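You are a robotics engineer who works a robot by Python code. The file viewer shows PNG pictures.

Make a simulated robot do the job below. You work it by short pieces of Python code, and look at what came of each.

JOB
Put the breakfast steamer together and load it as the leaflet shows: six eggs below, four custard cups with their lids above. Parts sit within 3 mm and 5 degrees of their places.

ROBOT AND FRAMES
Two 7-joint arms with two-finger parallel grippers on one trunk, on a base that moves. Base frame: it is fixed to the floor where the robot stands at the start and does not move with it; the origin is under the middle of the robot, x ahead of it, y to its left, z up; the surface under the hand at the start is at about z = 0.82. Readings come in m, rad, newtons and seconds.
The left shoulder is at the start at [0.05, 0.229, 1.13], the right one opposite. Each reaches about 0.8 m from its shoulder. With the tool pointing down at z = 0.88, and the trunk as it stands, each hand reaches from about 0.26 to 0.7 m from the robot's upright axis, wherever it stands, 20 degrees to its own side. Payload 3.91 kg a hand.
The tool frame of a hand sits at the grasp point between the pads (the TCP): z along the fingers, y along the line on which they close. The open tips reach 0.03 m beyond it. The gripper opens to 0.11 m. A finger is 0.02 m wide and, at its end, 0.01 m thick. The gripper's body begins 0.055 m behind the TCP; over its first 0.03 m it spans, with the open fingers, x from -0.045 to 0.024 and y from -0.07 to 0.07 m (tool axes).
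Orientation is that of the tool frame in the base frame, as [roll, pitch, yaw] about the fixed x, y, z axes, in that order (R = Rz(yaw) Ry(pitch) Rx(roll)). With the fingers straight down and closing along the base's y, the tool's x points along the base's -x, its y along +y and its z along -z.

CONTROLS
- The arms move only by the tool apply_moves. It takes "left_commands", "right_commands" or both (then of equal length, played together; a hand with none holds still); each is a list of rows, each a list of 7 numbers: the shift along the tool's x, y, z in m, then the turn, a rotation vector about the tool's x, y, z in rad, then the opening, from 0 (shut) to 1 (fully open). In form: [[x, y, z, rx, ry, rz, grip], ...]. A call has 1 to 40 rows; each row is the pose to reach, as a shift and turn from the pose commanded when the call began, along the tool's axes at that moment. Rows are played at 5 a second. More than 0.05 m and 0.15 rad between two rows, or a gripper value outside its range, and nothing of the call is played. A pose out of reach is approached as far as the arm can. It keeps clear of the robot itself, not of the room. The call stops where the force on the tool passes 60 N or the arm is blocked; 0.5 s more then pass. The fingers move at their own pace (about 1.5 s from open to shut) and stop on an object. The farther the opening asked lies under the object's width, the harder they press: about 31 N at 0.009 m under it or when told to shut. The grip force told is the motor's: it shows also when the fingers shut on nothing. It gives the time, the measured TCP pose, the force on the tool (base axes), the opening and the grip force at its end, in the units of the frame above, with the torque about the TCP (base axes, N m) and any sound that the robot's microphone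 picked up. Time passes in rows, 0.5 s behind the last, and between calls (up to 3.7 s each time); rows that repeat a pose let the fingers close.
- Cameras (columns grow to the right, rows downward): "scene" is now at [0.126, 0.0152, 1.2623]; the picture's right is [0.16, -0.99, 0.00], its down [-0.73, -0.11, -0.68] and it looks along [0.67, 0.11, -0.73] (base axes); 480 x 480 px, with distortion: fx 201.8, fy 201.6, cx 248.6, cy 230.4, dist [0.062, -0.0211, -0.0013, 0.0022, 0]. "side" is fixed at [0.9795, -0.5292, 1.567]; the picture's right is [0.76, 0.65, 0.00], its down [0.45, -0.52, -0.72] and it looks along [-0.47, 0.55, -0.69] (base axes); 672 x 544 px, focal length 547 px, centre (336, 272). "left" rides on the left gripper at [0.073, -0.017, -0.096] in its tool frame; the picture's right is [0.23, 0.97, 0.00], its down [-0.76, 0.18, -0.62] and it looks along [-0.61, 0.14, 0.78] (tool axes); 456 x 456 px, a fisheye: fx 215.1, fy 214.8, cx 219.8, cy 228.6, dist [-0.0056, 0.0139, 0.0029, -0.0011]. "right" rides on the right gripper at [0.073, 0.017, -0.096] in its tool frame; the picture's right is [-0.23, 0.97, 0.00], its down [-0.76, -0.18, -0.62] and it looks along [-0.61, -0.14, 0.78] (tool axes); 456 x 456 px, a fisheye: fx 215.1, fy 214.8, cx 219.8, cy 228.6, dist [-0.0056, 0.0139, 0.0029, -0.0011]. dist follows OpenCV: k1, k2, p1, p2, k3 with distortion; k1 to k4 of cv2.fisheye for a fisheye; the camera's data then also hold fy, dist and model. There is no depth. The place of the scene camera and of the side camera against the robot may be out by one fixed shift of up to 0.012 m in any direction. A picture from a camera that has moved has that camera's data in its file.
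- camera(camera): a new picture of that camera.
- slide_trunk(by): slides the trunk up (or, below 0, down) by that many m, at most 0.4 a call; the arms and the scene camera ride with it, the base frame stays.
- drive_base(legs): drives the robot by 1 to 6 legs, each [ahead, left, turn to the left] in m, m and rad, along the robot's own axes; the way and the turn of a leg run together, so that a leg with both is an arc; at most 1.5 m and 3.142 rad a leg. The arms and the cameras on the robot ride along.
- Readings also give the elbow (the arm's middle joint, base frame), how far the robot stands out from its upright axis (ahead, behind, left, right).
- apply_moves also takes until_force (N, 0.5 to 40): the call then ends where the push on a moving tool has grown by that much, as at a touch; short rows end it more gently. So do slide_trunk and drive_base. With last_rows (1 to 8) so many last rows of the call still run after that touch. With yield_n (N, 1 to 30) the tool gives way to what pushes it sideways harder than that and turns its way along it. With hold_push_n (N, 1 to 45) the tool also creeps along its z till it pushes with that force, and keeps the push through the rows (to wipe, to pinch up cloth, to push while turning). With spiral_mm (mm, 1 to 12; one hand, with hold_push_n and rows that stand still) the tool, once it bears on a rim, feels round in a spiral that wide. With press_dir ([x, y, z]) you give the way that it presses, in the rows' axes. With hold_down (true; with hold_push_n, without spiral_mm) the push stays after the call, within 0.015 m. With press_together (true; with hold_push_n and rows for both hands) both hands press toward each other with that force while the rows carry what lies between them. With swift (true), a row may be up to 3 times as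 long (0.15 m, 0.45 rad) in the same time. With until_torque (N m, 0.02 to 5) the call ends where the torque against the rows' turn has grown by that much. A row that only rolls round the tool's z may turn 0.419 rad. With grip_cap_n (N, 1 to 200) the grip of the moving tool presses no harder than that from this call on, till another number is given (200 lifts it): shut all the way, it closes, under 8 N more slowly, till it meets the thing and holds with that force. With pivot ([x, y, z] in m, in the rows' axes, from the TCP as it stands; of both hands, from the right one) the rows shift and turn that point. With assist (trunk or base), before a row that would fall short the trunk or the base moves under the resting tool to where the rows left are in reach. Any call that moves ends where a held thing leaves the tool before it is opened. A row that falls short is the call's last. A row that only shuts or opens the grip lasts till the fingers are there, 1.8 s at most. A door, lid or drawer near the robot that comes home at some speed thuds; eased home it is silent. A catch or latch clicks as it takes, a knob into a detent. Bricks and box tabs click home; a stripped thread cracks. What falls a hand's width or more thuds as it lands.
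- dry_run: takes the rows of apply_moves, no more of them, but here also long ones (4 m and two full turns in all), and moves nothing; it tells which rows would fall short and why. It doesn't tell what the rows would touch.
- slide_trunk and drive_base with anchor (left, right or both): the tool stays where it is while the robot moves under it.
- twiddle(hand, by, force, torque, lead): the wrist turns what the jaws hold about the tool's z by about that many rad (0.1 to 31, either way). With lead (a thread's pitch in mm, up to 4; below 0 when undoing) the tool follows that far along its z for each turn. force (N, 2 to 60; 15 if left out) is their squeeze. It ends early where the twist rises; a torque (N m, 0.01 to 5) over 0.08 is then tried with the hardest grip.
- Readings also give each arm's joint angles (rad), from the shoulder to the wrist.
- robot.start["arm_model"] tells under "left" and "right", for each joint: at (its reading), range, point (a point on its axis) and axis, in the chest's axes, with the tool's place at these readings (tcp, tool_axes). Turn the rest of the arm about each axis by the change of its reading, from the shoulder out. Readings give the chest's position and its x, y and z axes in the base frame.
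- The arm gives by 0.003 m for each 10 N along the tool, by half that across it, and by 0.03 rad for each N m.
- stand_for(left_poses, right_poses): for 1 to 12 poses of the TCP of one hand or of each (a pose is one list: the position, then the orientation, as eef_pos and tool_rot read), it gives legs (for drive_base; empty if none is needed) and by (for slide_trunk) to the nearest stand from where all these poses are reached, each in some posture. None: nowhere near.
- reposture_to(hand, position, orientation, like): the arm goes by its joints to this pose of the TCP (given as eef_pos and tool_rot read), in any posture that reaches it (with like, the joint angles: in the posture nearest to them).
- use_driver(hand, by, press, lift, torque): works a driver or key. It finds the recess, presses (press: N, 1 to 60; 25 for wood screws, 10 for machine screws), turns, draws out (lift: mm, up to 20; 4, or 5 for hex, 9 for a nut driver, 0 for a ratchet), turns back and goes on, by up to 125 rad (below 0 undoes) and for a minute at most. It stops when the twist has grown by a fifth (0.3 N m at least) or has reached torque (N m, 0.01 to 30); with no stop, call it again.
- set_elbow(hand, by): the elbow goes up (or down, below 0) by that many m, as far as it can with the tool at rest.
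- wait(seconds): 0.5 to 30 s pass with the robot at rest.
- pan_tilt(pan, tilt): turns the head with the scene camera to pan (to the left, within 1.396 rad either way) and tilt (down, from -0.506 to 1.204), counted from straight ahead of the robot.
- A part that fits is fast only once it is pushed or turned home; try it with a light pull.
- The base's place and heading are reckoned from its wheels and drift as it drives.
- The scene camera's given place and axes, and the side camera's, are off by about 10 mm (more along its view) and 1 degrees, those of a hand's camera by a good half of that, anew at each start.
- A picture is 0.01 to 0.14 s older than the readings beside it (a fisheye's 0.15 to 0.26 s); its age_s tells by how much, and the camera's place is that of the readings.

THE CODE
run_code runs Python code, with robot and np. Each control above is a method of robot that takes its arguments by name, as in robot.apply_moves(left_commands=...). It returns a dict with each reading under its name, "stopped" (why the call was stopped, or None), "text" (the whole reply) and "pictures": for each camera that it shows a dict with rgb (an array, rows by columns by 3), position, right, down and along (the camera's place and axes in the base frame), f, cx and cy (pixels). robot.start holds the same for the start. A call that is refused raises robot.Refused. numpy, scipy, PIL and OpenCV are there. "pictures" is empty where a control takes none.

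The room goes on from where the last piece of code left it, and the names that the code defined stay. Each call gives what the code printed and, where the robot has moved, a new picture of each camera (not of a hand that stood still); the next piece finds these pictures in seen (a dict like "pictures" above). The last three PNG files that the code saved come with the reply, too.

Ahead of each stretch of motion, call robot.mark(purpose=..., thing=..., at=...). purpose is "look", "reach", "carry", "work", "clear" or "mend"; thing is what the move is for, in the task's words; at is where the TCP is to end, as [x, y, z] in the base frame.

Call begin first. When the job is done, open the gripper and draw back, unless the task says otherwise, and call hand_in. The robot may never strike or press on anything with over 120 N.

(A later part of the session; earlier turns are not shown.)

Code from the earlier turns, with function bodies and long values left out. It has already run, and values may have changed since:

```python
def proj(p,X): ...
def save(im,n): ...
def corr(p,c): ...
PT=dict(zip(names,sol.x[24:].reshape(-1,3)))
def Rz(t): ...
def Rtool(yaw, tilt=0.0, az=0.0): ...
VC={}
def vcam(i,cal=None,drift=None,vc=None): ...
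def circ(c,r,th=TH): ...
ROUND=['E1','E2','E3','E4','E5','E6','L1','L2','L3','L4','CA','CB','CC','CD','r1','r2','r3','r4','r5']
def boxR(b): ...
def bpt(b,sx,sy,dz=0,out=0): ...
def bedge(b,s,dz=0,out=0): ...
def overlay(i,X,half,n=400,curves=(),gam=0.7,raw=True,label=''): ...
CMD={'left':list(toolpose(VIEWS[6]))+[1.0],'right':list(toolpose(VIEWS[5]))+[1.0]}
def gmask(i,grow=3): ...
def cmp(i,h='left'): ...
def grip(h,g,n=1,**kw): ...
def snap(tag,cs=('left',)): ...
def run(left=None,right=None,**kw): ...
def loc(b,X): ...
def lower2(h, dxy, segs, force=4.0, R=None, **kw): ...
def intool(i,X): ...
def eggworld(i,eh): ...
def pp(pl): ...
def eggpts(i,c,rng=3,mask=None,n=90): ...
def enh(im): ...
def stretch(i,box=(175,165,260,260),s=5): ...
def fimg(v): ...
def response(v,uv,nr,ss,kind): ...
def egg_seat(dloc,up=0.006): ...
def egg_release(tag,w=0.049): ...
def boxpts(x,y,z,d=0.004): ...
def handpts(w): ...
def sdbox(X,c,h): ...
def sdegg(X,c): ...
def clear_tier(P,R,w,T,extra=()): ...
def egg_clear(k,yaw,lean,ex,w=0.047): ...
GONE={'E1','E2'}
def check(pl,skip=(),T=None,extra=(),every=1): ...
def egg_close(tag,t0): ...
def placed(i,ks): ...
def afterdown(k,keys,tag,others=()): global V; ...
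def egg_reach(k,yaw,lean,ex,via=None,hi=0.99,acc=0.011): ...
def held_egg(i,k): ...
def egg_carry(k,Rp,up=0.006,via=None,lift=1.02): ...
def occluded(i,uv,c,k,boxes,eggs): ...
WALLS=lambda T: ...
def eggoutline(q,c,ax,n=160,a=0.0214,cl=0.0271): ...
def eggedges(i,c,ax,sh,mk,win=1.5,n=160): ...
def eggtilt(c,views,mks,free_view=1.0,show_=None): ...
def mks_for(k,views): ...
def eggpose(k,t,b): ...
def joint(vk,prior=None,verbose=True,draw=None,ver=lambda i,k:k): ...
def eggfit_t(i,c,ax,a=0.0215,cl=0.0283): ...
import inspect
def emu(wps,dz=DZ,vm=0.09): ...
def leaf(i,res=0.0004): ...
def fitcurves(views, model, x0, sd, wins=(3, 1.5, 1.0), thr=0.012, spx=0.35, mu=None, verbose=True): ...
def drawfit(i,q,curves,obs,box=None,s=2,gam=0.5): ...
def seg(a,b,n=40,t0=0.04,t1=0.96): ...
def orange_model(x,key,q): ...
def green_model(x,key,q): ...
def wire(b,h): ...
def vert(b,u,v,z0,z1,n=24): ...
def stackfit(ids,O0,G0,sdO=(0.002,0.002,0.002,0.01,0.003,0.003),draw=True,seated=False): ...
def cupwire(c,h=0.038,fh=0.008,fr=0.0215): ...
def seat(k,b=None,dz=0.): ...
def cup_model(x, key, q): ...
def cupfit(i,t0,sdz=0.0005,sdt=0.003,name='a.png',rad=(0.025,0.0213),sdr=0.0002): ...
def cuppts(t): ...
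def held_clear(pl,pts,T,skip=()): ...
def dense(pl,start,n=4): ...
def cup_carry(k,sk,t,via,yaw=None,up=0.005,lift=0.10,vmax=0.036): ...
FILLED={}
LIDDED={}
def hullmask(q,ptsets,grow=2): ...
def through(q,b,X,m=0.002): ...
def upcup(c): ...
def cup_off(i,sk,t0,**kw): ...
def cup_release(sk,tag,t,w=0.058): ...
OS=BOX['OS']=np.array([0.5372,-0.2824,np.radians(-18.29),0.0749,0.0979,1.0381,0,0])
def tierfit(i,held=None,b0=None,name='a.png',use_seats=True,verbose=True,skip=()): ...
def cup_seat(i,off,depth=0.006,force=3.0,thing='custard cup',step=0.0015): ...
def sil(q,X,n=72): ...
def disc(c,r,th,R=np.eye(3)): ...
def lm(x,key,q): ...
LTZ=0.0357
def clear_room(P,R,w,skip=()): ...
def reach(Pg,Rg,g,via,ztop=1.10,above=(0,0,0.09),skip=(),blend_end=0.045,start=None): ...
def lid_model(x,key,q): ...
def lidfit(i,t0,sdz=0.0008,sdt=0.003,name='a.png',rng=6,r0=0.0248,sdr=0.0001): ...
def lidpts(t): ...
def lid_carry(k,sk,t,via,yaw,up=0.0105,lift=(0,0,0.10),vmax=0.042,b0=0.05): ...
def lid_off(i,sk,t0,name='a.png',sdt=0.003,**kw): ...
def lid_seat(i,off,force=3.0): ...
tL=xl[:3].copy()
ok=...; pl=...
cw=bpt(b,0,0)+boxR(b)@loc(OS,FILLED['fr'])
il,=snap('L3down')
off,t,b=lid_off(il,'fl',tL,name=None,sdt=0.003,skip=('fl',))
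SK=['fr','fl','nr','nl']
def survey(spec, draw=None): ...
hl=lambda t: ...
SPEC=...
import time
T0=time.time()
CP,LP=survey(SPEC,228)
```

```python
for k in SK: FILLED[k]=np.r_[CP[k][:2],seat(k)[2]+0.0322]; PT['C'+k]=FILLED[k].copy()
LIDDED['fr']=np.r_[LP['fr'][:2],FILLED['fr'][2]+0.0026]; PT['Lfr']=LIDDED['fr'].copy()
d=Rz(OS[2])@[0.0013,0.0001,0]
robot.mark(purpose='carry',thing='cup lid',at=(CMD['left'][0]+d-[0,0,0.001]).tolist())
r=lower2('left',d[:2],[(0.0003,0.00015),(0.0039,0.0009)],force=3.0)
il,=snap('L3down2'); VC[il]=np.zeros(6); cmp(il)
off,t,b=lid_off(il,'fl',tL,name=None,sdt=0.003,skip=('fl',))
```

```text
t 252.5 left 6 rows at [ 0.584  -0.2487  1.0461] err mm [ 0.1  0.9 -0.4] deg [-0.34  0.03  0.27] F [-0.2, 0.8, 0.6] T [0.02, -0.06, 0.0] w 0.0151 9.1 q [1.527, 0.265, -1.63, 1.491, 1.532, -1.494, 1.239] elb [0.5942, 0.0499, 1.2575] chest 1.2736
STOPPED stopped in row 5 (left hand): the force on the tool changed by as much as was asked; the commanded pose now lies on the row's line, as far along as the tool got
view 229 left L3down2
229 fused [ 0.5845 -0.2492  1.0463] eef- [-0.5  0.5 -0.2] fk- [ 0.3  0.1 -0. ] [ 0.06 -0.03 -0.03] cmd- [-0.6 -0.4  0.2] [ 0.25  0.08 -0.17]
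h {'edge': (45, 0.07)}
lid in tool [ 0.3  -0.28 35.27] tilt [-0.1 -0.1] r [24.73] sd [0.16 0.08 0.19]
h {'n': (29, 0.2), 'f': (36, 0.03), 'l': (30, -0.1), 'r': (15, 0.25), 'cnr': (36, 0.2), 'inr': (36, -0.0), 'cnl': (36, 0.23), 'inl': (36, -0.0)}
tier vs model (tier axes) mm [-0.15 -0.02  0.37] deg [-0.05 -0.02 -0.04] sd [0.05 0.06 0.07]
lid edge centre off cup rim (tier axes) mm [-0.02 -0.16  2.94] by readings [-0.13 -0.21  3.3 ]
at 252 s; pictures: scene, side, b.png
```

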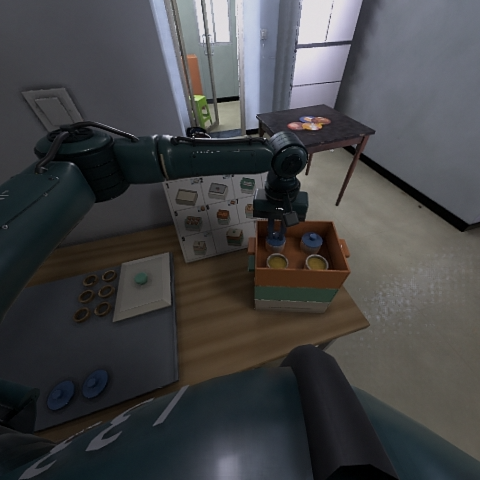

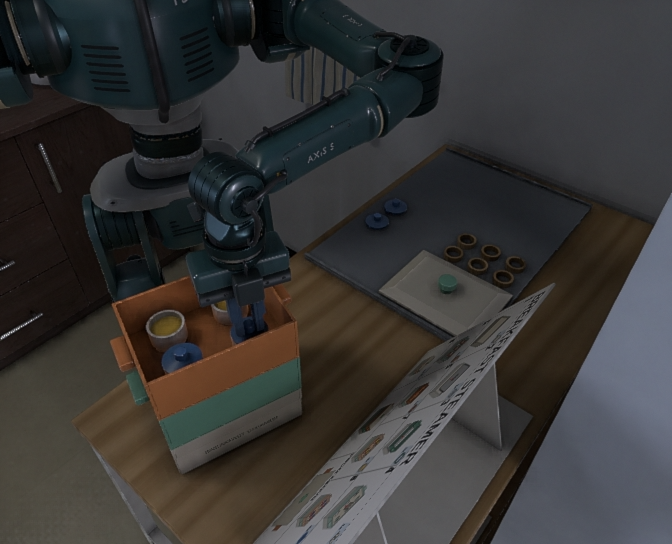

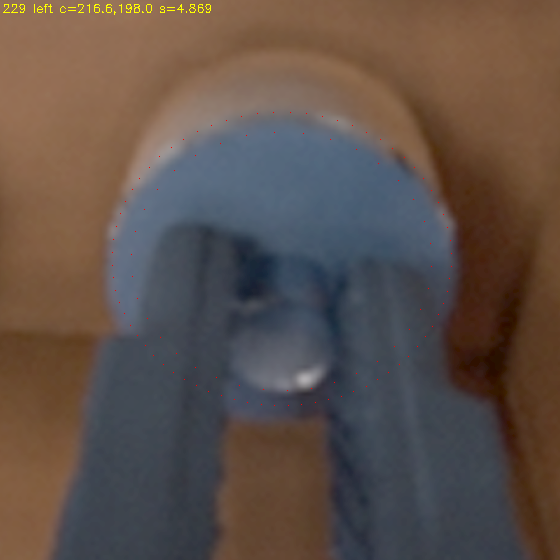

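```python
def lid_release(sk,tag,t):
    robot.mark(purpose='clear',thing='cup lid',at=(CMD['left'][0]+[0,0,0.06]).tolist())
    r=grip('left',0.27); i,=snap(tag); VC[i]=np.zeros(6)
    LIDDED[sk]=FILLED[sk]+[0,0,0.0026]
    off,t2,b=lid_off(i,sk,t,name=None,verbose=False); LIDDED[sk]=FILLED[sk]+Rz(OS[2])@np.r_[off[:2],0.0026]; PT['L'+sk]=LIDDED[sk].copy(); ROUND.append('L'+sk); return i,off
iL3r,off=lid_release('fl','L3rel',t)
pl,ok=reach(PT['L2']+[0,0,LTZ],Rtool(-50),0.27,[((0.585,-0.04,1.085),0.4),((0.535,0.19,0.96),0.85)],ztop=1.095,above=np.array([0,0,0.042]),blend_end=0.025); pp(pl)
print([float(np.linalg.norm(P+[0,0,0.19]-[0.2955,0.125,1.272]).round(3)) for P,R,g in pl[-11:]])
```

```text
t 253.0 left 1 rows at [ 0.584  -0.2487  1.0461] err mm [ 0.1  0.9 -0.4] deg [-0.34  0.03  0.27] F [0.5, 0.4, 0.4] T [0.02, 0.01, 0.0] w 0.0297 0.0 q [1.527, 0.265, -1.63, 1.491, 1.532, -1.494, 1.239] elb [0.5942, 0.0499, 1.2575] chest 1.2737
['left_mean force: [-0.19, 0.17, 0.23]']
view 230 left L3rel
h {'edge': (42, -0.02)}
lid in tool [-0.03 -0.5  35.14] tilt [-0.1 -0.2] r [24.97] sd [0.14 0.11 0.19]
tier vs model (tier axes) mm [-0.15 -0.03  0.38] deg [-0.05 -0.03 -0.  ] sd [0.05 0.06 0.07]
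lid edge centre off cup rim (tier axes) mm [ 0.28 -0.39  3.04] by readings [ 0.17 -0.46  3.42]
clear mm {'L2': (4, 59), 'Lfl': (6, 0), 'Cfl': (10, 0), 'tier_l': (22, 0), 'table': (22, 59), 'L1': (22, 51), 'tier_hl': (24, 0)}
dry {'left': 20} every row is in reach
[[  0.584  -0.25    1.054 -25.      0.27 ]
 [  0.584  -0.25    1.074 -25.      0.27 ]
 [  0.584  -0.231   1.1   -25.848   0.27 ]
 [  0.584  -0.187   1.1   -27.966   0.27 ]
 [  0.584  -0.144   1.096 -30.048   0.27 ]
 [  0.584  -0.1     1.089 -32.395   0.27 ]
 [  0.581  -0.058   1.079 -34.654   0.27 ]
 [  0.576  -0.017   1.065 -36.592   0.27 ]
 [  0.57    0.023   1.048 -38.385   0.27 ]
 [  0.563   0.062   1.029 -40.081   0.27 ]
 [  0.555   0.1     1.009 -41.862   0.27 ]
 [  0.544   0.138   0.988 -43.446   0.27 ]
 [  0.528   0.172   0.967 -45.285   0.27 ]
 [  0.502   0.2     0.946 -47.244   0.27 ]
 [  0.466   0.216   0.928 -48.875   0.27 ]
 [  0.443   0.225   0.908 -49.983   0.27 ]
 [  0.437   0.227   0.889 -50.      0.27 ]
 [  0.437   0.227   0.878 -50.      0.27 ]
 [  0.437   0.227   0.873 -50.      0.27 ]
 [  0.437   0.227   0.872 -50.      0.27 ]]
[0.279, 0.27, 0.266, 0.264, 0.259, 0.247, 0.249, 0.26, 0.269, 0.272, 0.273]
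at 253 s; pictures: scene, left, side, b.png
```

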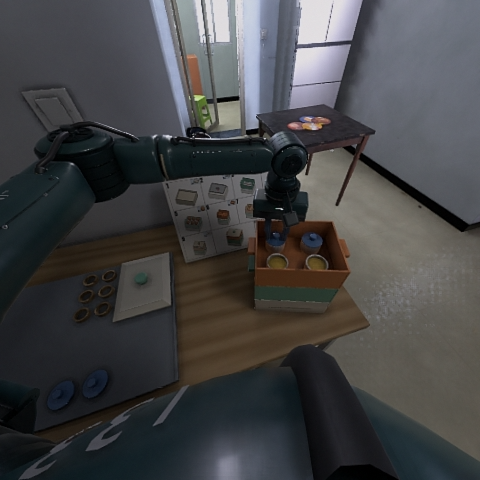

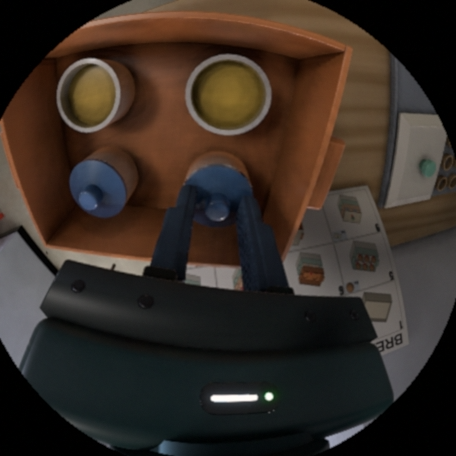

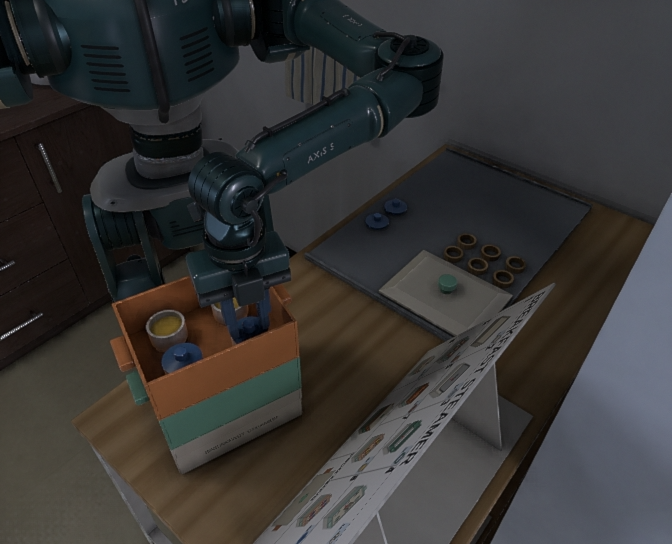

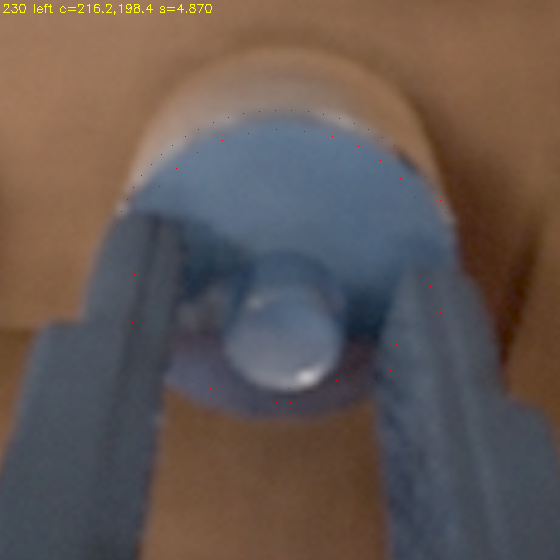

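```python
pl,ok=reach(PT['L2']+[0,0,LTZ],Rtool(-65),0.27,[((0.585,-0.04,1.085),0.4),((0.535,0.19,0.96),0.85)],ztop=1.095,above=np.array([0,0,0.042]),blend_end=0.025); assert ok
robot.mark(purpose='reach',thing='cup lid',at=pl[-1][0].tolist())
r=run(left=pl)
il,=snap('L2grasp'); VC[il]=np.zeros(6); cmp(il); print(intool(il,PT['L2'])*1e3)
xl=lidfit(il,intool(il,PT['L2']))
```

```text
clear mm {'L2': (4, 59), 'Lfl': (6, 0), 'Cfl': (10, 0), 'tier_l': (22, 0), 'table': (22, 59), 'tier_hl': (24, 0), 'tier_f': (25, 0)}
dry {'left': 20} every row is in reach
t 257.4 left 20 rows at [0.4378 0.2268 0.873 ] err mm [ 0.4 -0.2  0.6] deg [-0.06  0.13  0.05] F [0.3, -0.5, -0.3] T [0.05, -0.03, 0.01] w 0.0297 0.1 q [1.107, 1.772, -2.217, 2.339, 0.688, -0.792, 0.223] elb [0.3844, 0.4212, 1.2806] chest 1.2734
view 231 left L2grasp
231 fused [0.4376 0.2271 0.8722] eef- [ 0.2 -0.3  0.8] fk- [-0.2 -0.4 -0.2] [-0.02  0.03 -0.  ] cmd- [-0.2 -0.2  0.2] [ 0.12 -0.14  0.02]
[-0.0376 -0.1414 35.4661]
h {'edge': (49, -0.0)}
lid in tool [-0.03 -0.21 34.88] tilt [ 0. -0.] r [24.85] sd [0.28 0.12 0.49]
at 257 s; pictures: scene, left, side, a.png
```

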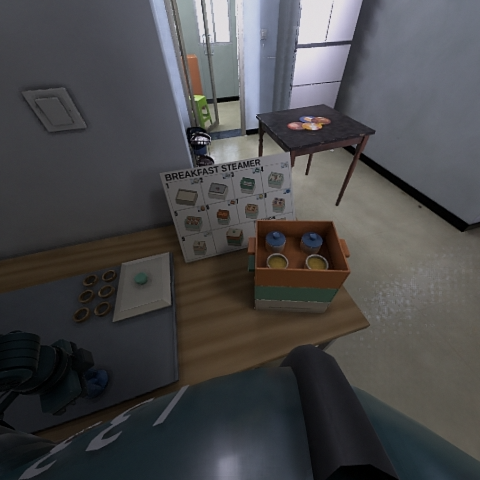

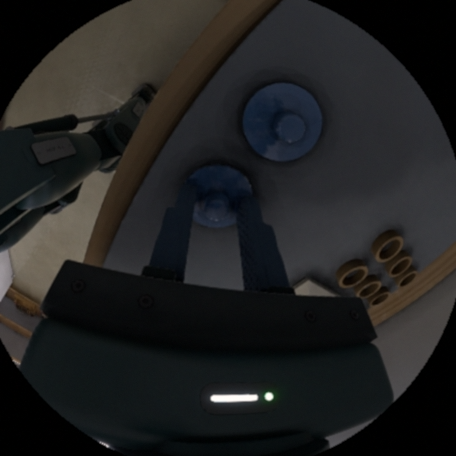

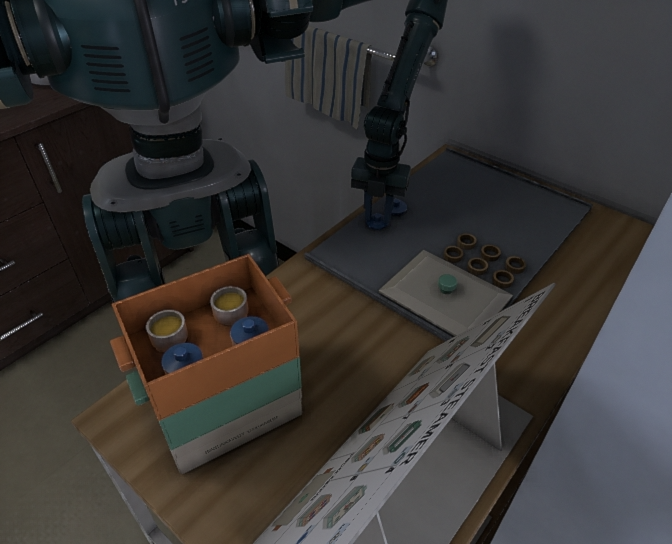

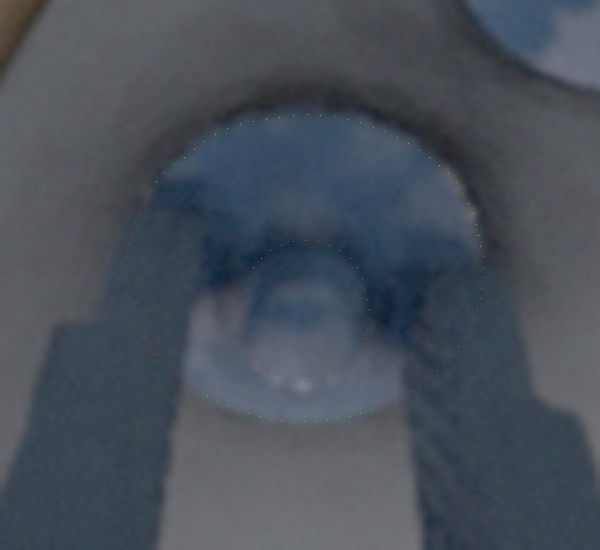

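```python
robot.mark(purpose='reach',thing='cup lid',at=CMD['left'][0].tolist())
r=grip('left',0.0,grip_cap_n=10)
il,=snap('L2held'); VC[il]=np.zeros(6); cmp(il)
xl=lidfit(il,np.r_[xl[0],0,0.0352],sdz=0.0004,name=None); tL=xl[:3].copy()
assert 0.0135<r['left_width']<0.017 and abs(tL[0])<0.003
pl,ok=lid_carry('L2','nr',tL,[((0.53,0.17,0.975),0.2),((0.555,-0.07,1.115),0.7)],-100,lift=np.array([0,0,0.03]),b0=0.02,up=0.0115); pp(pl); assert ok
print([float(np.linalg.norm(P+[0,0,0.19]-[0.2955,0.125,1.272]).round(3)) for P,R,g in pl[:12]])
robot.mark(purpose='carry',thing='cup lid',at=pl[-1][0].tolist())
r=run(left=pl); GONE.add('L2')
il,=snap('L2hover'); VC[il]=np.zeros(6); cmp(il)
off,t,b=lid_off(il,'nr',tL)
```

```text
t 259.3 left 1 rows at [0.4377 0.2268 0.873 ] err mm [ 0.3 -0.2  0.6] deg [-0.06  0.13  0.05] F [-0.3, 0.2, -0.4] T [0.03, 0.01, -0.01] w 0.015 9.0 q [1.107, 1.772, -2.218, 2.339, 0.686, -0.792, 0.225] elb [0.3844, 0.4212, 1.2806] chest 1.2734
['left_mean force: [-0.08, -0.06, -0.07]']
view 232 left L2held
232 fused [0.4375 0.2272 0.8721] eef- [ 0.2 -0.4  0.9] fk- [-0.2 -0.2 -0.3] [-0.    0.01  0.02] cmd- [-0.1 -0.2  0.3] [ 0.1  -0.13  0.  ]
h {'edge': (56, -0.0)}
lid in tool [-0.08  0.1  35.01] tilt [0. 0.] r [24.86] sd [0.2  0.08 0.34]
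held clear mm {'Cnr': (5, 68), 'n': (11, 59), 'L1': (18, 0), 'Lfr': (19, 59), 'Cfr': (19, 62), 'r': (24, 59)}
clear mm {'Cnr': (16, 68), 'tier_n': (17, 60), 'table': (24, 0), 'Lfr': (26, 61), 'Cfr': (26, 61), 'L1': (29, 0), 'tier_r': (38, 60)}
dry {'left': 23} every row is in reach
[[   0.437    0.227    0.879  -65.       0.   ]
 [   0.44     0.225    0.896  -65.       0.   ]
 [   0.456    0.216    0.917  -66.425    0.   ]
 [   0.483    0.199    0.938  -68.471    0.   ]
 [   0.507    0.175    0.962  -71.561    0.   ]
 [   0.522    0.146    0.984  -74.452    0.   ]
 [   0.532    0.113    1.006  -76.945    0.   ]
 [   0.539    0.079    1.028  -79.114    0.   ]
 [   0.543    0.044    1.048  -81.164    0.   ]
 [   0.547    0.009    1.069  -83.775    0.   ]
 [   0.548   -0.027    1.086  -86.626    0.   ]
 [   0.546   -0.065    1.1    -89.389    0.   ]
 [   0.541   -0.104    1.11   -91.177    0.   ]
 [   0.534   -0.144    1.116  -92.84     0.   ]
 [   0.525   -0.183    1.12   -94.413    0.   ]
 [   0.514   -0.223    1.121  -96.063    0.   ]
 [   0.504   -0.262    1.123  -97.75     0.   ]
 [   0.493   -0.3      1.117  -99.533    0.   ]
 [   0.49    -0.314    1.091 -100.       0.   ]
 [   0.49    -0.314    1.071 -100.       0.   ]
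 [   0.49    -0.314    1.06  -100.       0.   ]
 [   0.49    -0.314    1.055 -100.       0.   ]
 [   0.49    -0.314    1.054 -100.       0.   ]]
[0.268, 0.256, 0.247, 0.248, 0.248, 0.248, 0.249, 0.253, 0.263, 0.277, 0.295, 0.315]
t 264.1 left 23 rows at [ 0.4909 -0.314   1.0546] err mm [1.2 0.  0.4] deg [-0.09  0.17  0.33] F [0.0, -0.5, -0.2] T [0.02, 0.03, 0.02] w 0.015 8.8 q [1.496, 0.01, -1.581, 1.454, 1.497, -1.548, 0.15] elb [0.5658, -0.0216, 1.2531] chest 1.2748
view 233 left L2hover
233 fused [ 0.4909 -0.3144  1.0544] eef- [0.  0.4 0.2] fk- [ 0.5 -0.5 -0.3] [-0.06 -0.09  0.02] cmd- [-1.2  0.4 -0.2] [ 0.13 -0.12 -0.33]
h {'edge': (56, 0.02)}
lid in tool [-0.3   0.17 35.03] tilt [0.1 0.1] r [24.77] sd [0.13 0.07 0.19]
h {'n': (52, 0.09), 'f': (55, 0.05), 'l': (0, None), 'r': (7, 0.02), 'cnr': (3, 0.86), 'inr': (0, None), 'cnl': (36, 0.14), 'inl': (36, -0.14)}
tier vs model (tier axes) mm [ 0.55 -1.04 -0.65] deg [ 0.05  0.14 -0.08] sd [0.07 0.06 0.11]
lid edge centre off cup rim (tier axes) mm [ 0.69  0.77 12.31] by readings [ 1.28 -0.3  11.65]
at 264 s; pictures: scene, left, side, a.png, b.png
```

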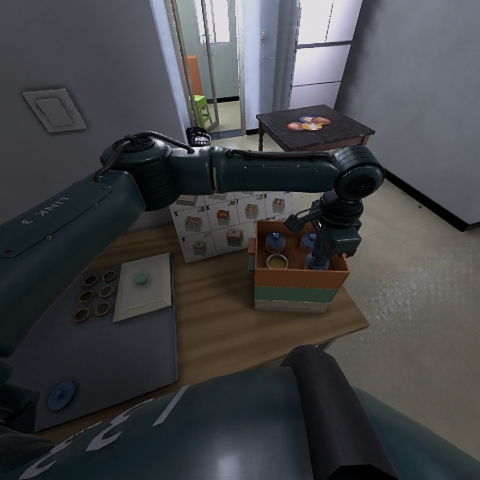

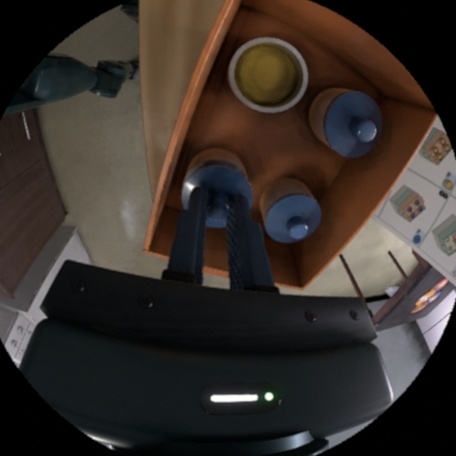

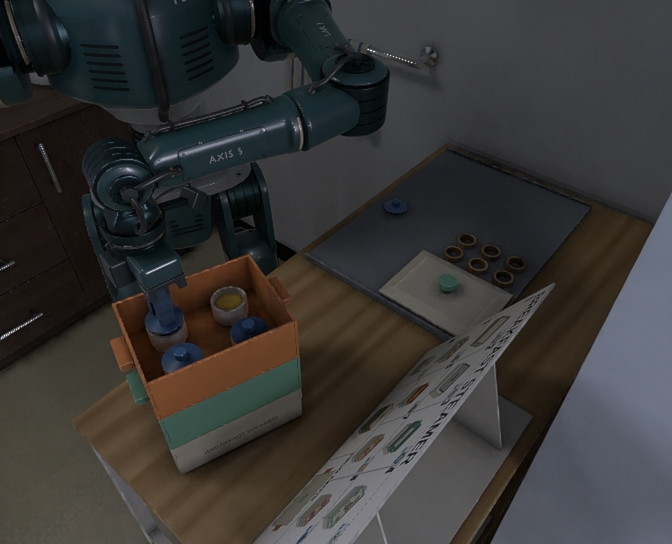

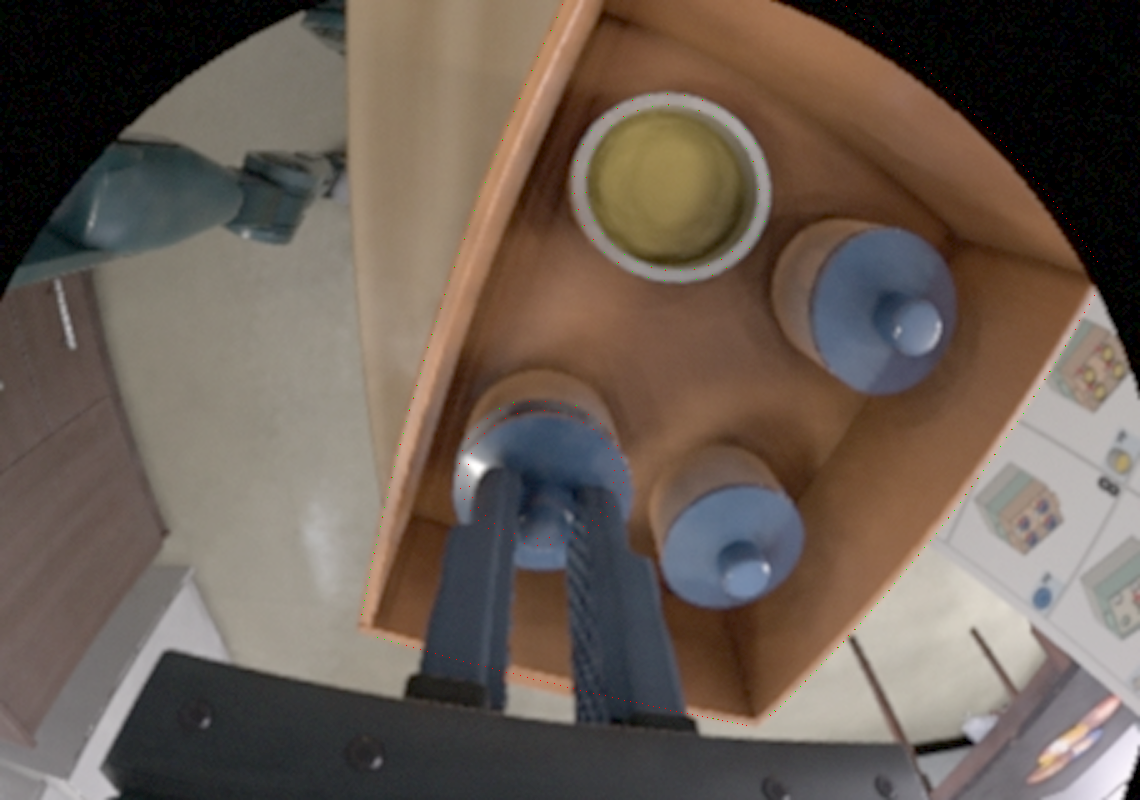

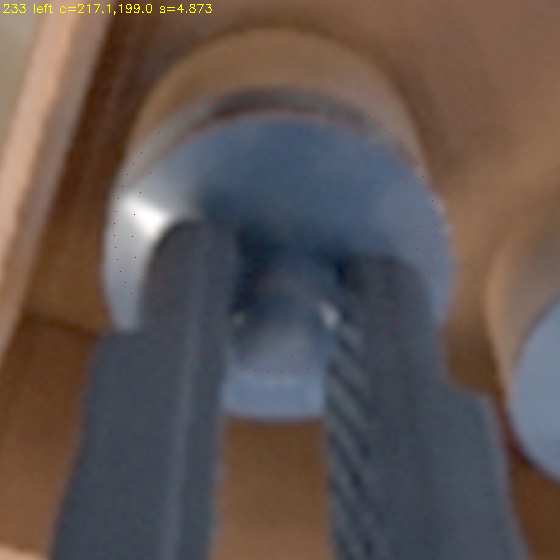

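```python
off=np.array([0.0007,0.0006,off[2]-0.002])
r=lid_seat(il,off)
il,=snap('L2down'); VC[il]=np.zeros(6); cmp(il)
off,t,b=lid_off(il,'nr',tL,name=None,sdt=0.003,skip=('nr',))
```

```text
shift mm [-0.51 -0.46] down 9.3
t 266.3 left 10 rows at [ 0.4904 -0.3135  1.047 ] err mm [1.2 1.  0. ] deg [-0.22  0.07  0.33] F [0.7, 1.0, 0.5] T [0.01, 0.0, -0.01] w 0.015 8.7 q [1.48, 0.01, -1.59, 1.452, 1.484, -1.538, 0.15] elb [0.564, -0.0229, 1.2494] chest 1.2748
STOPPED stopped in row 8 (left hand): the force on the tool changed by as much as was asked; the commanded pose now lies on the row's line, as far along as the tool got
view 234 left L2down
234 fused [ 0.4908 -0.3138  1.0463] eef- [-0.4  0.3  0.7] fk- [ 0.1 -0.5 -1. ] [0.08 0.02 0.07] cmd- [-1.6 -0.7  0.7] [ 0.19 -0.07 -0.33]
h {'edge': (57, -0.1)}
lid in tool [ 0.3   0.11 34.97] tilt [ 0.1 -0.1] r [24.85] sd [0.14 0.08 0.19]
h {'n': (51, 0.07), 'f': (50, 0.12), 'l': (0, None), 'r': (4, 0.09), 'cnl': (36, 0.14), 'inl': (36, -0.18)}
tier vs model (tier axes) mm [ 0.75 -0.58  1.23] deg [ 0.08  0.09 -0.05] sd [0.07 0.06 0.1 ]
lid edge centre off cup rim (tier axes) mm [0.09 1.41 2.42] by readings [0.91 0.77 3.65]
at 266 s; pictures: scene, left, side, b.png
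```

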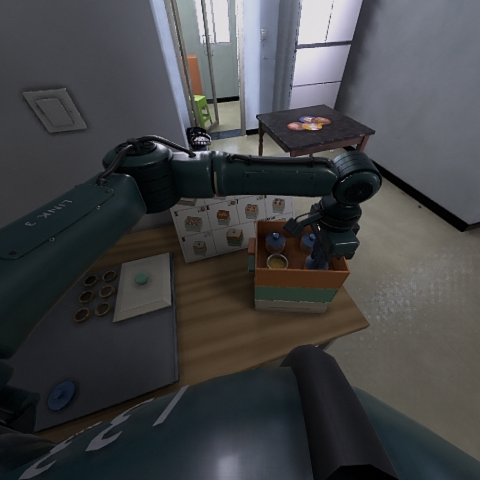

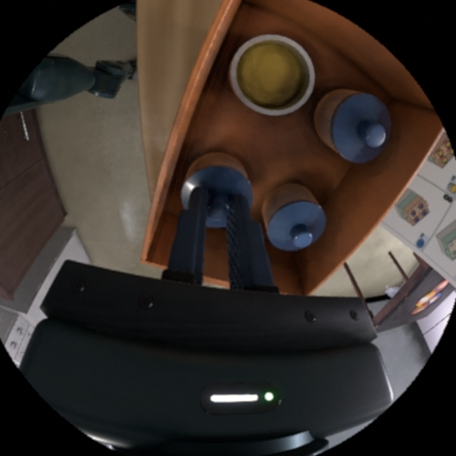

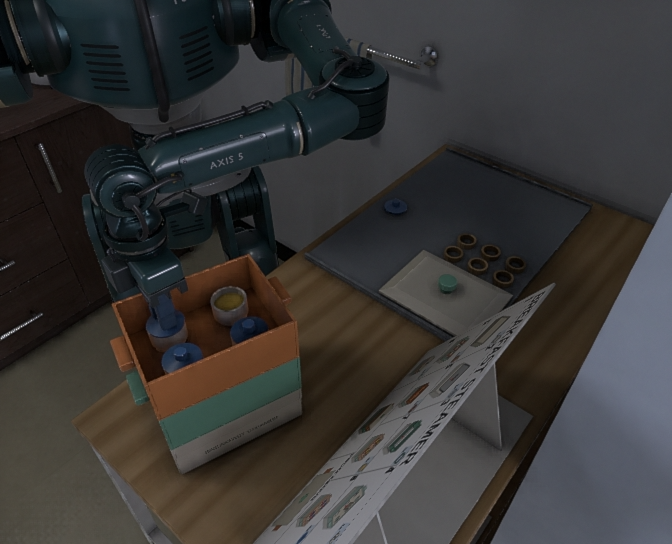

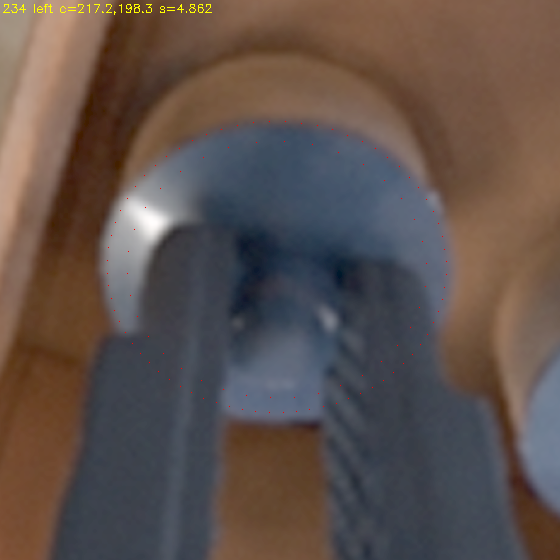

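```python
d=Rz(OS[2])@[0.0003,-0.0009,0]
robot.mark(purpose='carry',thing='cup lid',at=(CMD['left'][0]+d-[0,0,0.001]).tolist())
r=lower2('left',d[:2],[(0.0003,0.00015),(0.0039,0.0009)],force=3.0)
il,=snap('L2down2'); VC[il]=np.zeros(6); cmp(il)
off,t,b=lid_off(il,'nr',tL,name=None,sdt=0.003,skip=('nr',))
```

```text
t 267.9 left 6 rows at [ 0.4901 -0.3147  1.0452] err mm [0.9 0.7 0. ] deg [-0.22  0.07  0.33] F [0.0, -0.2, -0.2] T [0.01, -0.01, -0.03] w 0.015 9.0 q [1.48, 0.007, -1.59, 1.449, 1.484, -1.538, 0.148] elb [0.5646, -0.0229, 1.2453] chest 1.2748
STOPPED stopped in row 5 (left hand): the force on the tool changed by as much as was asked; the commanded pose now lies on the row's line, as far along as the tool got
view 235 left L2down2
235 fused [ 0.4901 -0.3147  1.0454] eef- [-0.   0.  -0.2] fk- [ 0.3 -0.4  0. ] [0.05 0.01 0.02] cmd- [-0.9 -0.7 -0.2] [ 0.16 -0.08 -0.27]
h {'edge': (52, 0.03)}
lid in tool [ 0.03  0.19 34.99] tilt [ 0.1 -0. ] r [24.82] sd [0.15 0.08 0.19]
h {'n': (50, 0.08), 'f': (51, 0.07), 'l': (0, None), 'r': (4, 0.05), 'cnl': (36, 0.16), 'inl': (36, -0.17)}
tier vs model (tier axes) mm [ 0.36 -0.81  0.31] deg [ 0.02  0.12 -0.03] sd [0.07 0.06 0.1 ]
lid edge centre off cup rim (tier axes) mm [0.31 0.32 2.35] by readings [ 0.69 -0.5   2.66]
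at 268 s; pictures: scene, side, b.png
```

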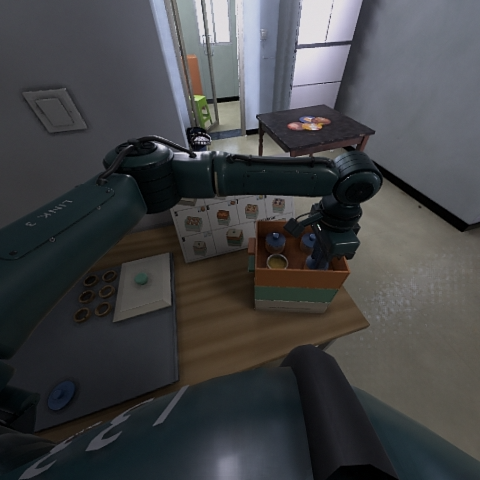

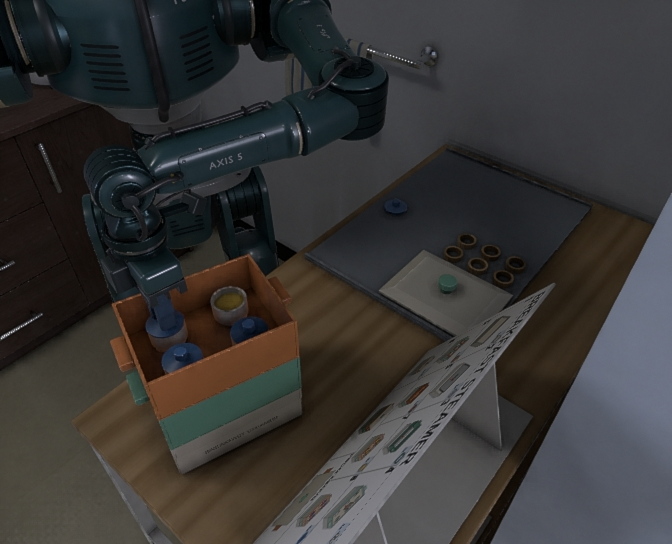

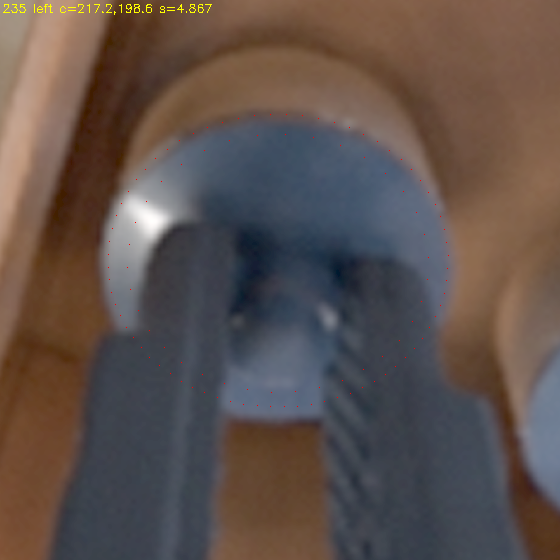

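```python
iL2r,off=lid_release('nr','L2rel',t)
assert np.hypot(*off[:2])<0.0012
pl,ok=reach(PT['L1']+[0,0,LTZ],Rtool(-75),0.27,[((0.565,-0.04,1.088),0.4),((0.535,0.22,0.985),0.85)],ztop=1.095,above=np.array([0,0,0.06]),blend_end=0.035); pp(pl); assert ok
print([float(np.linalg.norm(P+[0,0,0.19]-[0.2955,0.125,1.272]).round(3)) for P,R,g in pl[-15:]])
robot.mark(purpose='reach',thing='cup lid',at=pl[-1][0].tolist())
r=run(left=pl)
il,=snap('L1grasp'); VC[il]=np.zeros(6); cmp(il); print(intool(il,PT['L1'])*1e3)
xl=lidfit(il,intool(il,PT['L1']))
```

```text
t 268.6 left 1 rows at [ 0.4901 -0.3147  1.0452] err mm [0.9 0.7 0. ] deg [-0.22  0.07  0.33] F [0.8, 0.2, 0.1] T [0.03, 0.02, -0.02] w 0.0303 0.0 q [1.48, 0.007, -1.59, 1.45, 1.484, -1.538, 0.15] elb [0.565, -0.0234, 1.2497] chest 1.2748
['left_mean force: [-0.1, 0.3, 0.13]']
view 236 left L2rel
h {'edge': (42, -0.07)}
lid in tool [ 0.27 -0.05 34.91] tilt [-0.  -0.1] r [24.9] sd [0.13 0.11 0.19]
tier vs model (tier axes) mm [ 0.34 -0.76  0.27] deg [0.09 0.13 0.01] sd [0.07 0.06 0.11]
lid edge centre off cup rim (tier axes) mm [-0.07  0.51  2.47] by readings [ 0.34 -0.31  2.74]
clear mm {'L1': (4, 68), 'Lnr': (5, 0), 'Cnr': (9, 0), 'tier_n': (10, 0), 'Lfr': (19, 3), 'Cfr': (19, 0), 'table': (22, 68)}
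dry {'left': 23} every row is in reach
[[   0.489   -0.315    1.052 -100.       0.27 ]
 [   0.489   -0.315    1.073 -100.       0.27 ]
 [   0.494   -0.299    1.099  -99.469    0.27 ]
 [   0.505   -0.258    1.103  -97.9      0.27 ]
 [   0.517   -0.215    1.1    -96.372    0.27 ]
 [   0.528   -0.173    1.097  -94.844    0.27 ]
 [   0.54    -0.131    1.094  -93.28     0.27 ]
 [   0.549   -0.089    1.089  -91.506    0.27 ]
 [   0.554   -0.046    1.08   -89.819    0.27 ]
 [   0.555   -0.004    1.069  -88.036    0.27 ]
 [   0.554    0.038    1.056  -86.367    0.27 ]
 [   0.551    0.079    1.041  -84.798    0.27 ]
 [   0.547    0.119    1.025  -83.116    0.27 ]
 [   0.541    0.159    1.009  -81.539    0.27 ]
 [   0.529    0.198    0.992  -79.83     0.27 ]
 [   0.51     0.233    0.974  -78.154    0.27 ]
 [   0.481    0.261    0.956  -76.711    0.27 ]
 [   0.451    0.283    0.936  -75.556    0.27 ]
 [   0.437    0.294    0.909  -75.       0.27 ]
 [   0.436    0.295    0.889  -75.       0.27 ]
 [   0.436    0.295    0.878  -75.       0.27 ]
 [   0.436    0.295    0.873  -75.       0.27 ]
 [   0.436    0.295    0.872  -75.       0.27 ]]
[0.31, 0.29, 0.275, 0.263, 0.258, 0.258, 0.261, 0.263, 0.262, 0.266, 0.28, 0.293, 0.3, 0.304, 0.304]
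t 273.6 left 23 rows at [0.4364 0.294  0.873 ] err mm [ 0.1 -0.8  0.6] deg [-0.13 -0.19  0.2 ] F [-0.2, -0.4, 0.3] T [-0.01, -0.01, -0.04] w 0.0303 0.0 q [1.112, 1.948, -2.234, 2.215, 0.852, -0.642, -0.286] elb [0.3359, 0.4291, 1.3103] chest 1.2773
view 237 left L1grasp
237 fused [0.4378 0.2944 0.8726] eef- [-1.4 -0.4  0.4] fk- [ 0.3 -0.7  0.2] [-0.02  0.04  0.11] cmd- [-1.5  0.4 -0.2] [ 0.14  0.17 -0.2 ]
[ 0.94   -1.4414 35.9021]
h {'edge': (52, -0.0)}
lid in tool [-0.06 -1.55 35.15] tilt [-0. -0.] r [24.86] sd [0.28 0.12 0.49]
at 274 s; pictures: scene, left, side, b.png, a.png
```

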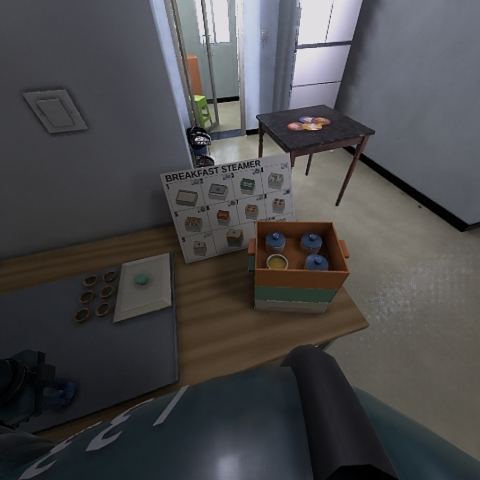

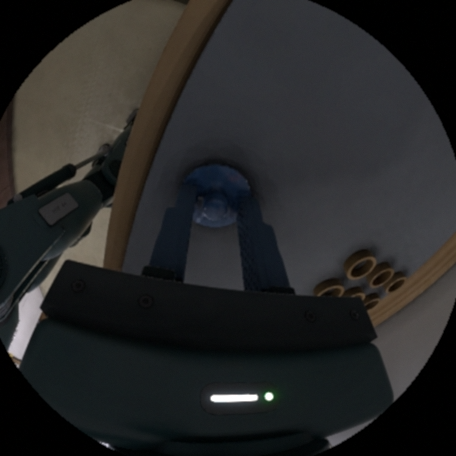

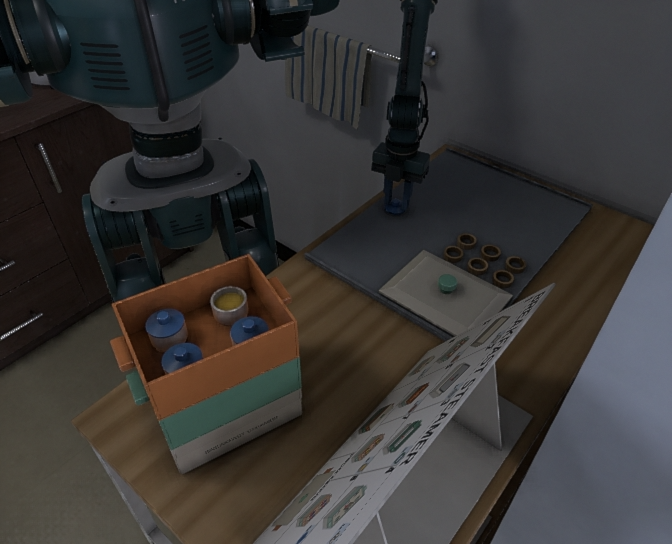

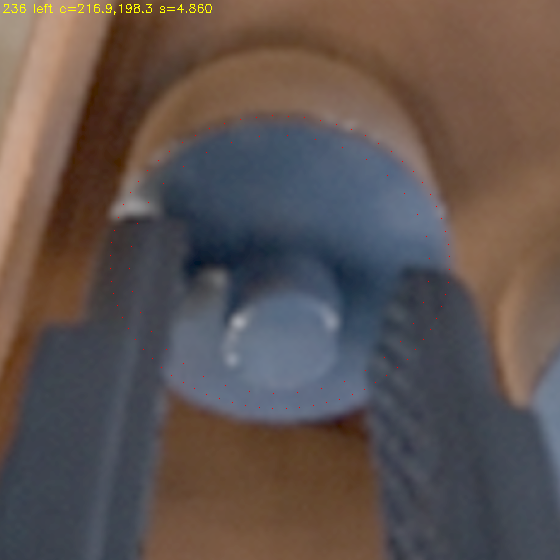

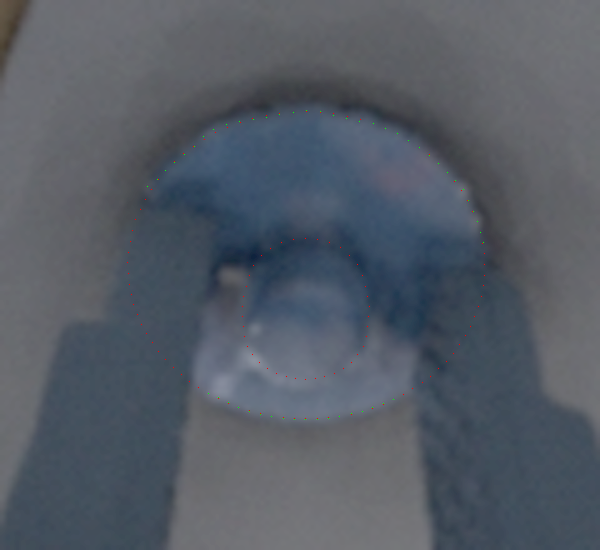

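```python
src=inspect.getsource(tierfit).replace("""        return C
    x,sg,obs""","""            else:
                c=bpt(b,0,0)+boxR(b)@loc(OS,LIDDED[k]); X=circ(c,0.0247); far=((circ(LIDDED[k],0.025)-LIDDED[k])@(LIDDED[k]-q['position']))>0
                C.append(('l'+k,X-np.where(far,0,0.0008)[:,None]*[0,0,1],'edge',vis['c'+k]))
        return C
    x,sg,obs""")
exec(src)
robot.mark(purpose='reach',thing='cup lid',at=CMD['left'][0].tolist())
r=grip('left',0.0,grip_cap_n=10)
il,=snap('L1held'); VC[il]=np.zeros(6); cmp(il)
xl=lidfit(il,np.r_[xl[0],0,0.0354],sdz=0.0004,name=None); tL=xl[:3].copy()
assert 0.0135<r['left_width']<0.017 and abs(tL[0])<0.003
pl,ok=lid_carry('L1','nl',tL,[((0.535,0.20,0.995),0.25),((0.555,-0.04,1.115),0.7)],-100,lift=np.array([0,0,0.045]),b0=0.03,up=0.0115); pp(pl); assert ok
print([float(np.linalg.norm(P+[0,0,0.19]-[0.2955,0.125,1.272]).round(3)) for P,R,g in pl[:14]])
robot.mark(purpose='carry',thing='cup lid',at=pl[-1][0].tolist())
r=run(left=pl); GONE.add('L1')
il,=snap('L1hover'); VC[il]=np.zeros(6); cmp(il)
off,t,b=lid_off(il,'nl',tL)
```

```text
t 275.2 left 1 rows at [0.4363 0.2938 0.8731] err mm [ 0.  -1.   0.7] deg [-0.13 -0.19  0.2 ] F [0.9, -0.4, 0.4] T [-0.02, 0.01, 0.01] w 0.015 7.4 q [1.112, 1.948, -2.234, 2.215, 0.852, -0.642, -0.286] elb [0.3321, 0.4333, 1.311] chest 1.2773
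['left_mean force: [-0.25, -0.23, 0.15]']
view 238 left L1held
238 fused [0.4377 0.2942 0.8727] eef- [-1.4 -0.4  0.4] fk- [ 0.3 -0.4  0.1] [-0.01  0.04  0.11] cmd- [-1.4  0.6 -0.2] [ 0.15  0.17 -0.19]
h {'edge': (57, 0.0)}
lid in tool [ 1.03  0.04 35.26] tilt [ 0. -0.] r [24.85] sd [0.2  0.08 0.34]
held clear mm {'Cnl': (5, 65), 'n': (11, 56), 'Cfl': (19, 59), 'Lfl': (19, 56), 'l': (24, 56), 'hl': (26, 59)}
clear mm {'Cnl': (16, 65), 'tier_n': (17, 57), 'table': (24, 0), 'Cfl': (26, 58), 'Lfl': (26, 58), 'tier_l': (38, 57), 'tier_hl': (39, 58)}
dry {'left': 22} every row is in reach
[[   0.436    0.295    0.879  -75.       0.   ]
 [   0.437    0.294    0.897  -75.       0.   ]
 [   0.447    0.284    0.922  -75.679    0.   ]
 [   0.471    0.262    0.945  -77.19     0.   ]
 [   0.496    0.236    0.965  -79.058    0.   ]
 [   0.515    0.206    0.986  -81.056    0.   ]
 [   0.528    0.172    1.006  -82.907    0.   ]
 [   0.537    0.137    1.025  -84.569    0.   ]
 [   0.543    0.101    1.044  -86.072    0.   ]
 [   0.546    0.064    1.063  -87.611    0.   ]
 [   0.549    0.027    1.081  -89.327    0.   ]
 [   0.55    -0.011    1.096  -91.071    0.   ]
 [   0.548   -0.051    1.108  -92.82     0.   ]
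 [   0.544   -0.091    1.116  -94.477    0.   ]
 [   0.537   -0.131    1.12   -96.123    0.   ]
 [   0.529   -0.172    1.122  -97.73     0.   ]
 [   0.521   -0.212    1.118  -99.385    0.   ]
 [   0.518   -0.229    1.092 -100.       0.   ]
 [   0.518   -0.229    1.072 -100.       0.   ]
 [   0.518   -0.229    1.06  -100.       0.   ]
 [   0.518   -0.229    1.056 -100.       0.   ]
 [   0.518   -0.229    1.054 -100.       0.   ]]
[0.3, 0.288, 0.272, 0.261, 0.257, 0.253, 0.25, 0.249, 0.251, 0.259, 0.272, 0.289, 0.309, 0.331]
t 279.9 left 22 rows at [ 0.5196 -0.2288  1.0544] err mm [ 1.5  0.4 -0.1] deg [-0.2  -0.17  0.04] F [0.4, 0.3, -0.5] T [0.01, -0.01, -0.01] w 0.015 7.8 q [1.433, 0.3, -1.513, 1.758, 1.442, -1.611, 0.152] elb [0.5987, 0.0608, 1.2336] chest 1.2765
view 239 left L1hover
239 fused [ 0.5195 -0.2287  1.0549] eef- [ 0.1 -0.1 -0.5] fk- [-0.1 -0.3  1. ] [0.06 0.03 0.04] cmd- [-1.4 -0.5 -0.4] [ 0.14  0.16 -0.06]
h {'edge': (55, 0.04)}
lid in tool [ 0.51  0.21 35.27] tilt [0.1 0.1] r [24.79] sd [0.14 0.07 0.19]
h {'n': (39, -0.05), 'f': (32, -0.13), 'l': (30, 0.08), 'r': (0, None), 'lfr': (0, None), 'lfl': (56, -0.35), 'lnr': (8, -0.32), 'cnl': (6, 0.29), 'inl': (0, None)}
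tier vs model (tier axes) mm [ 0.9  -0.21 -0.15] deg [-0.05  0.17  0.05] sd [0.08 0.07 0.19]
lid edge centre off cup rim (tier axes) mm [ 0.6   0.53 12.05] by readings [ 1.53  0.34 11.9 ]
at 280 s; pictures: scene, left, side, a.png, b.png
```

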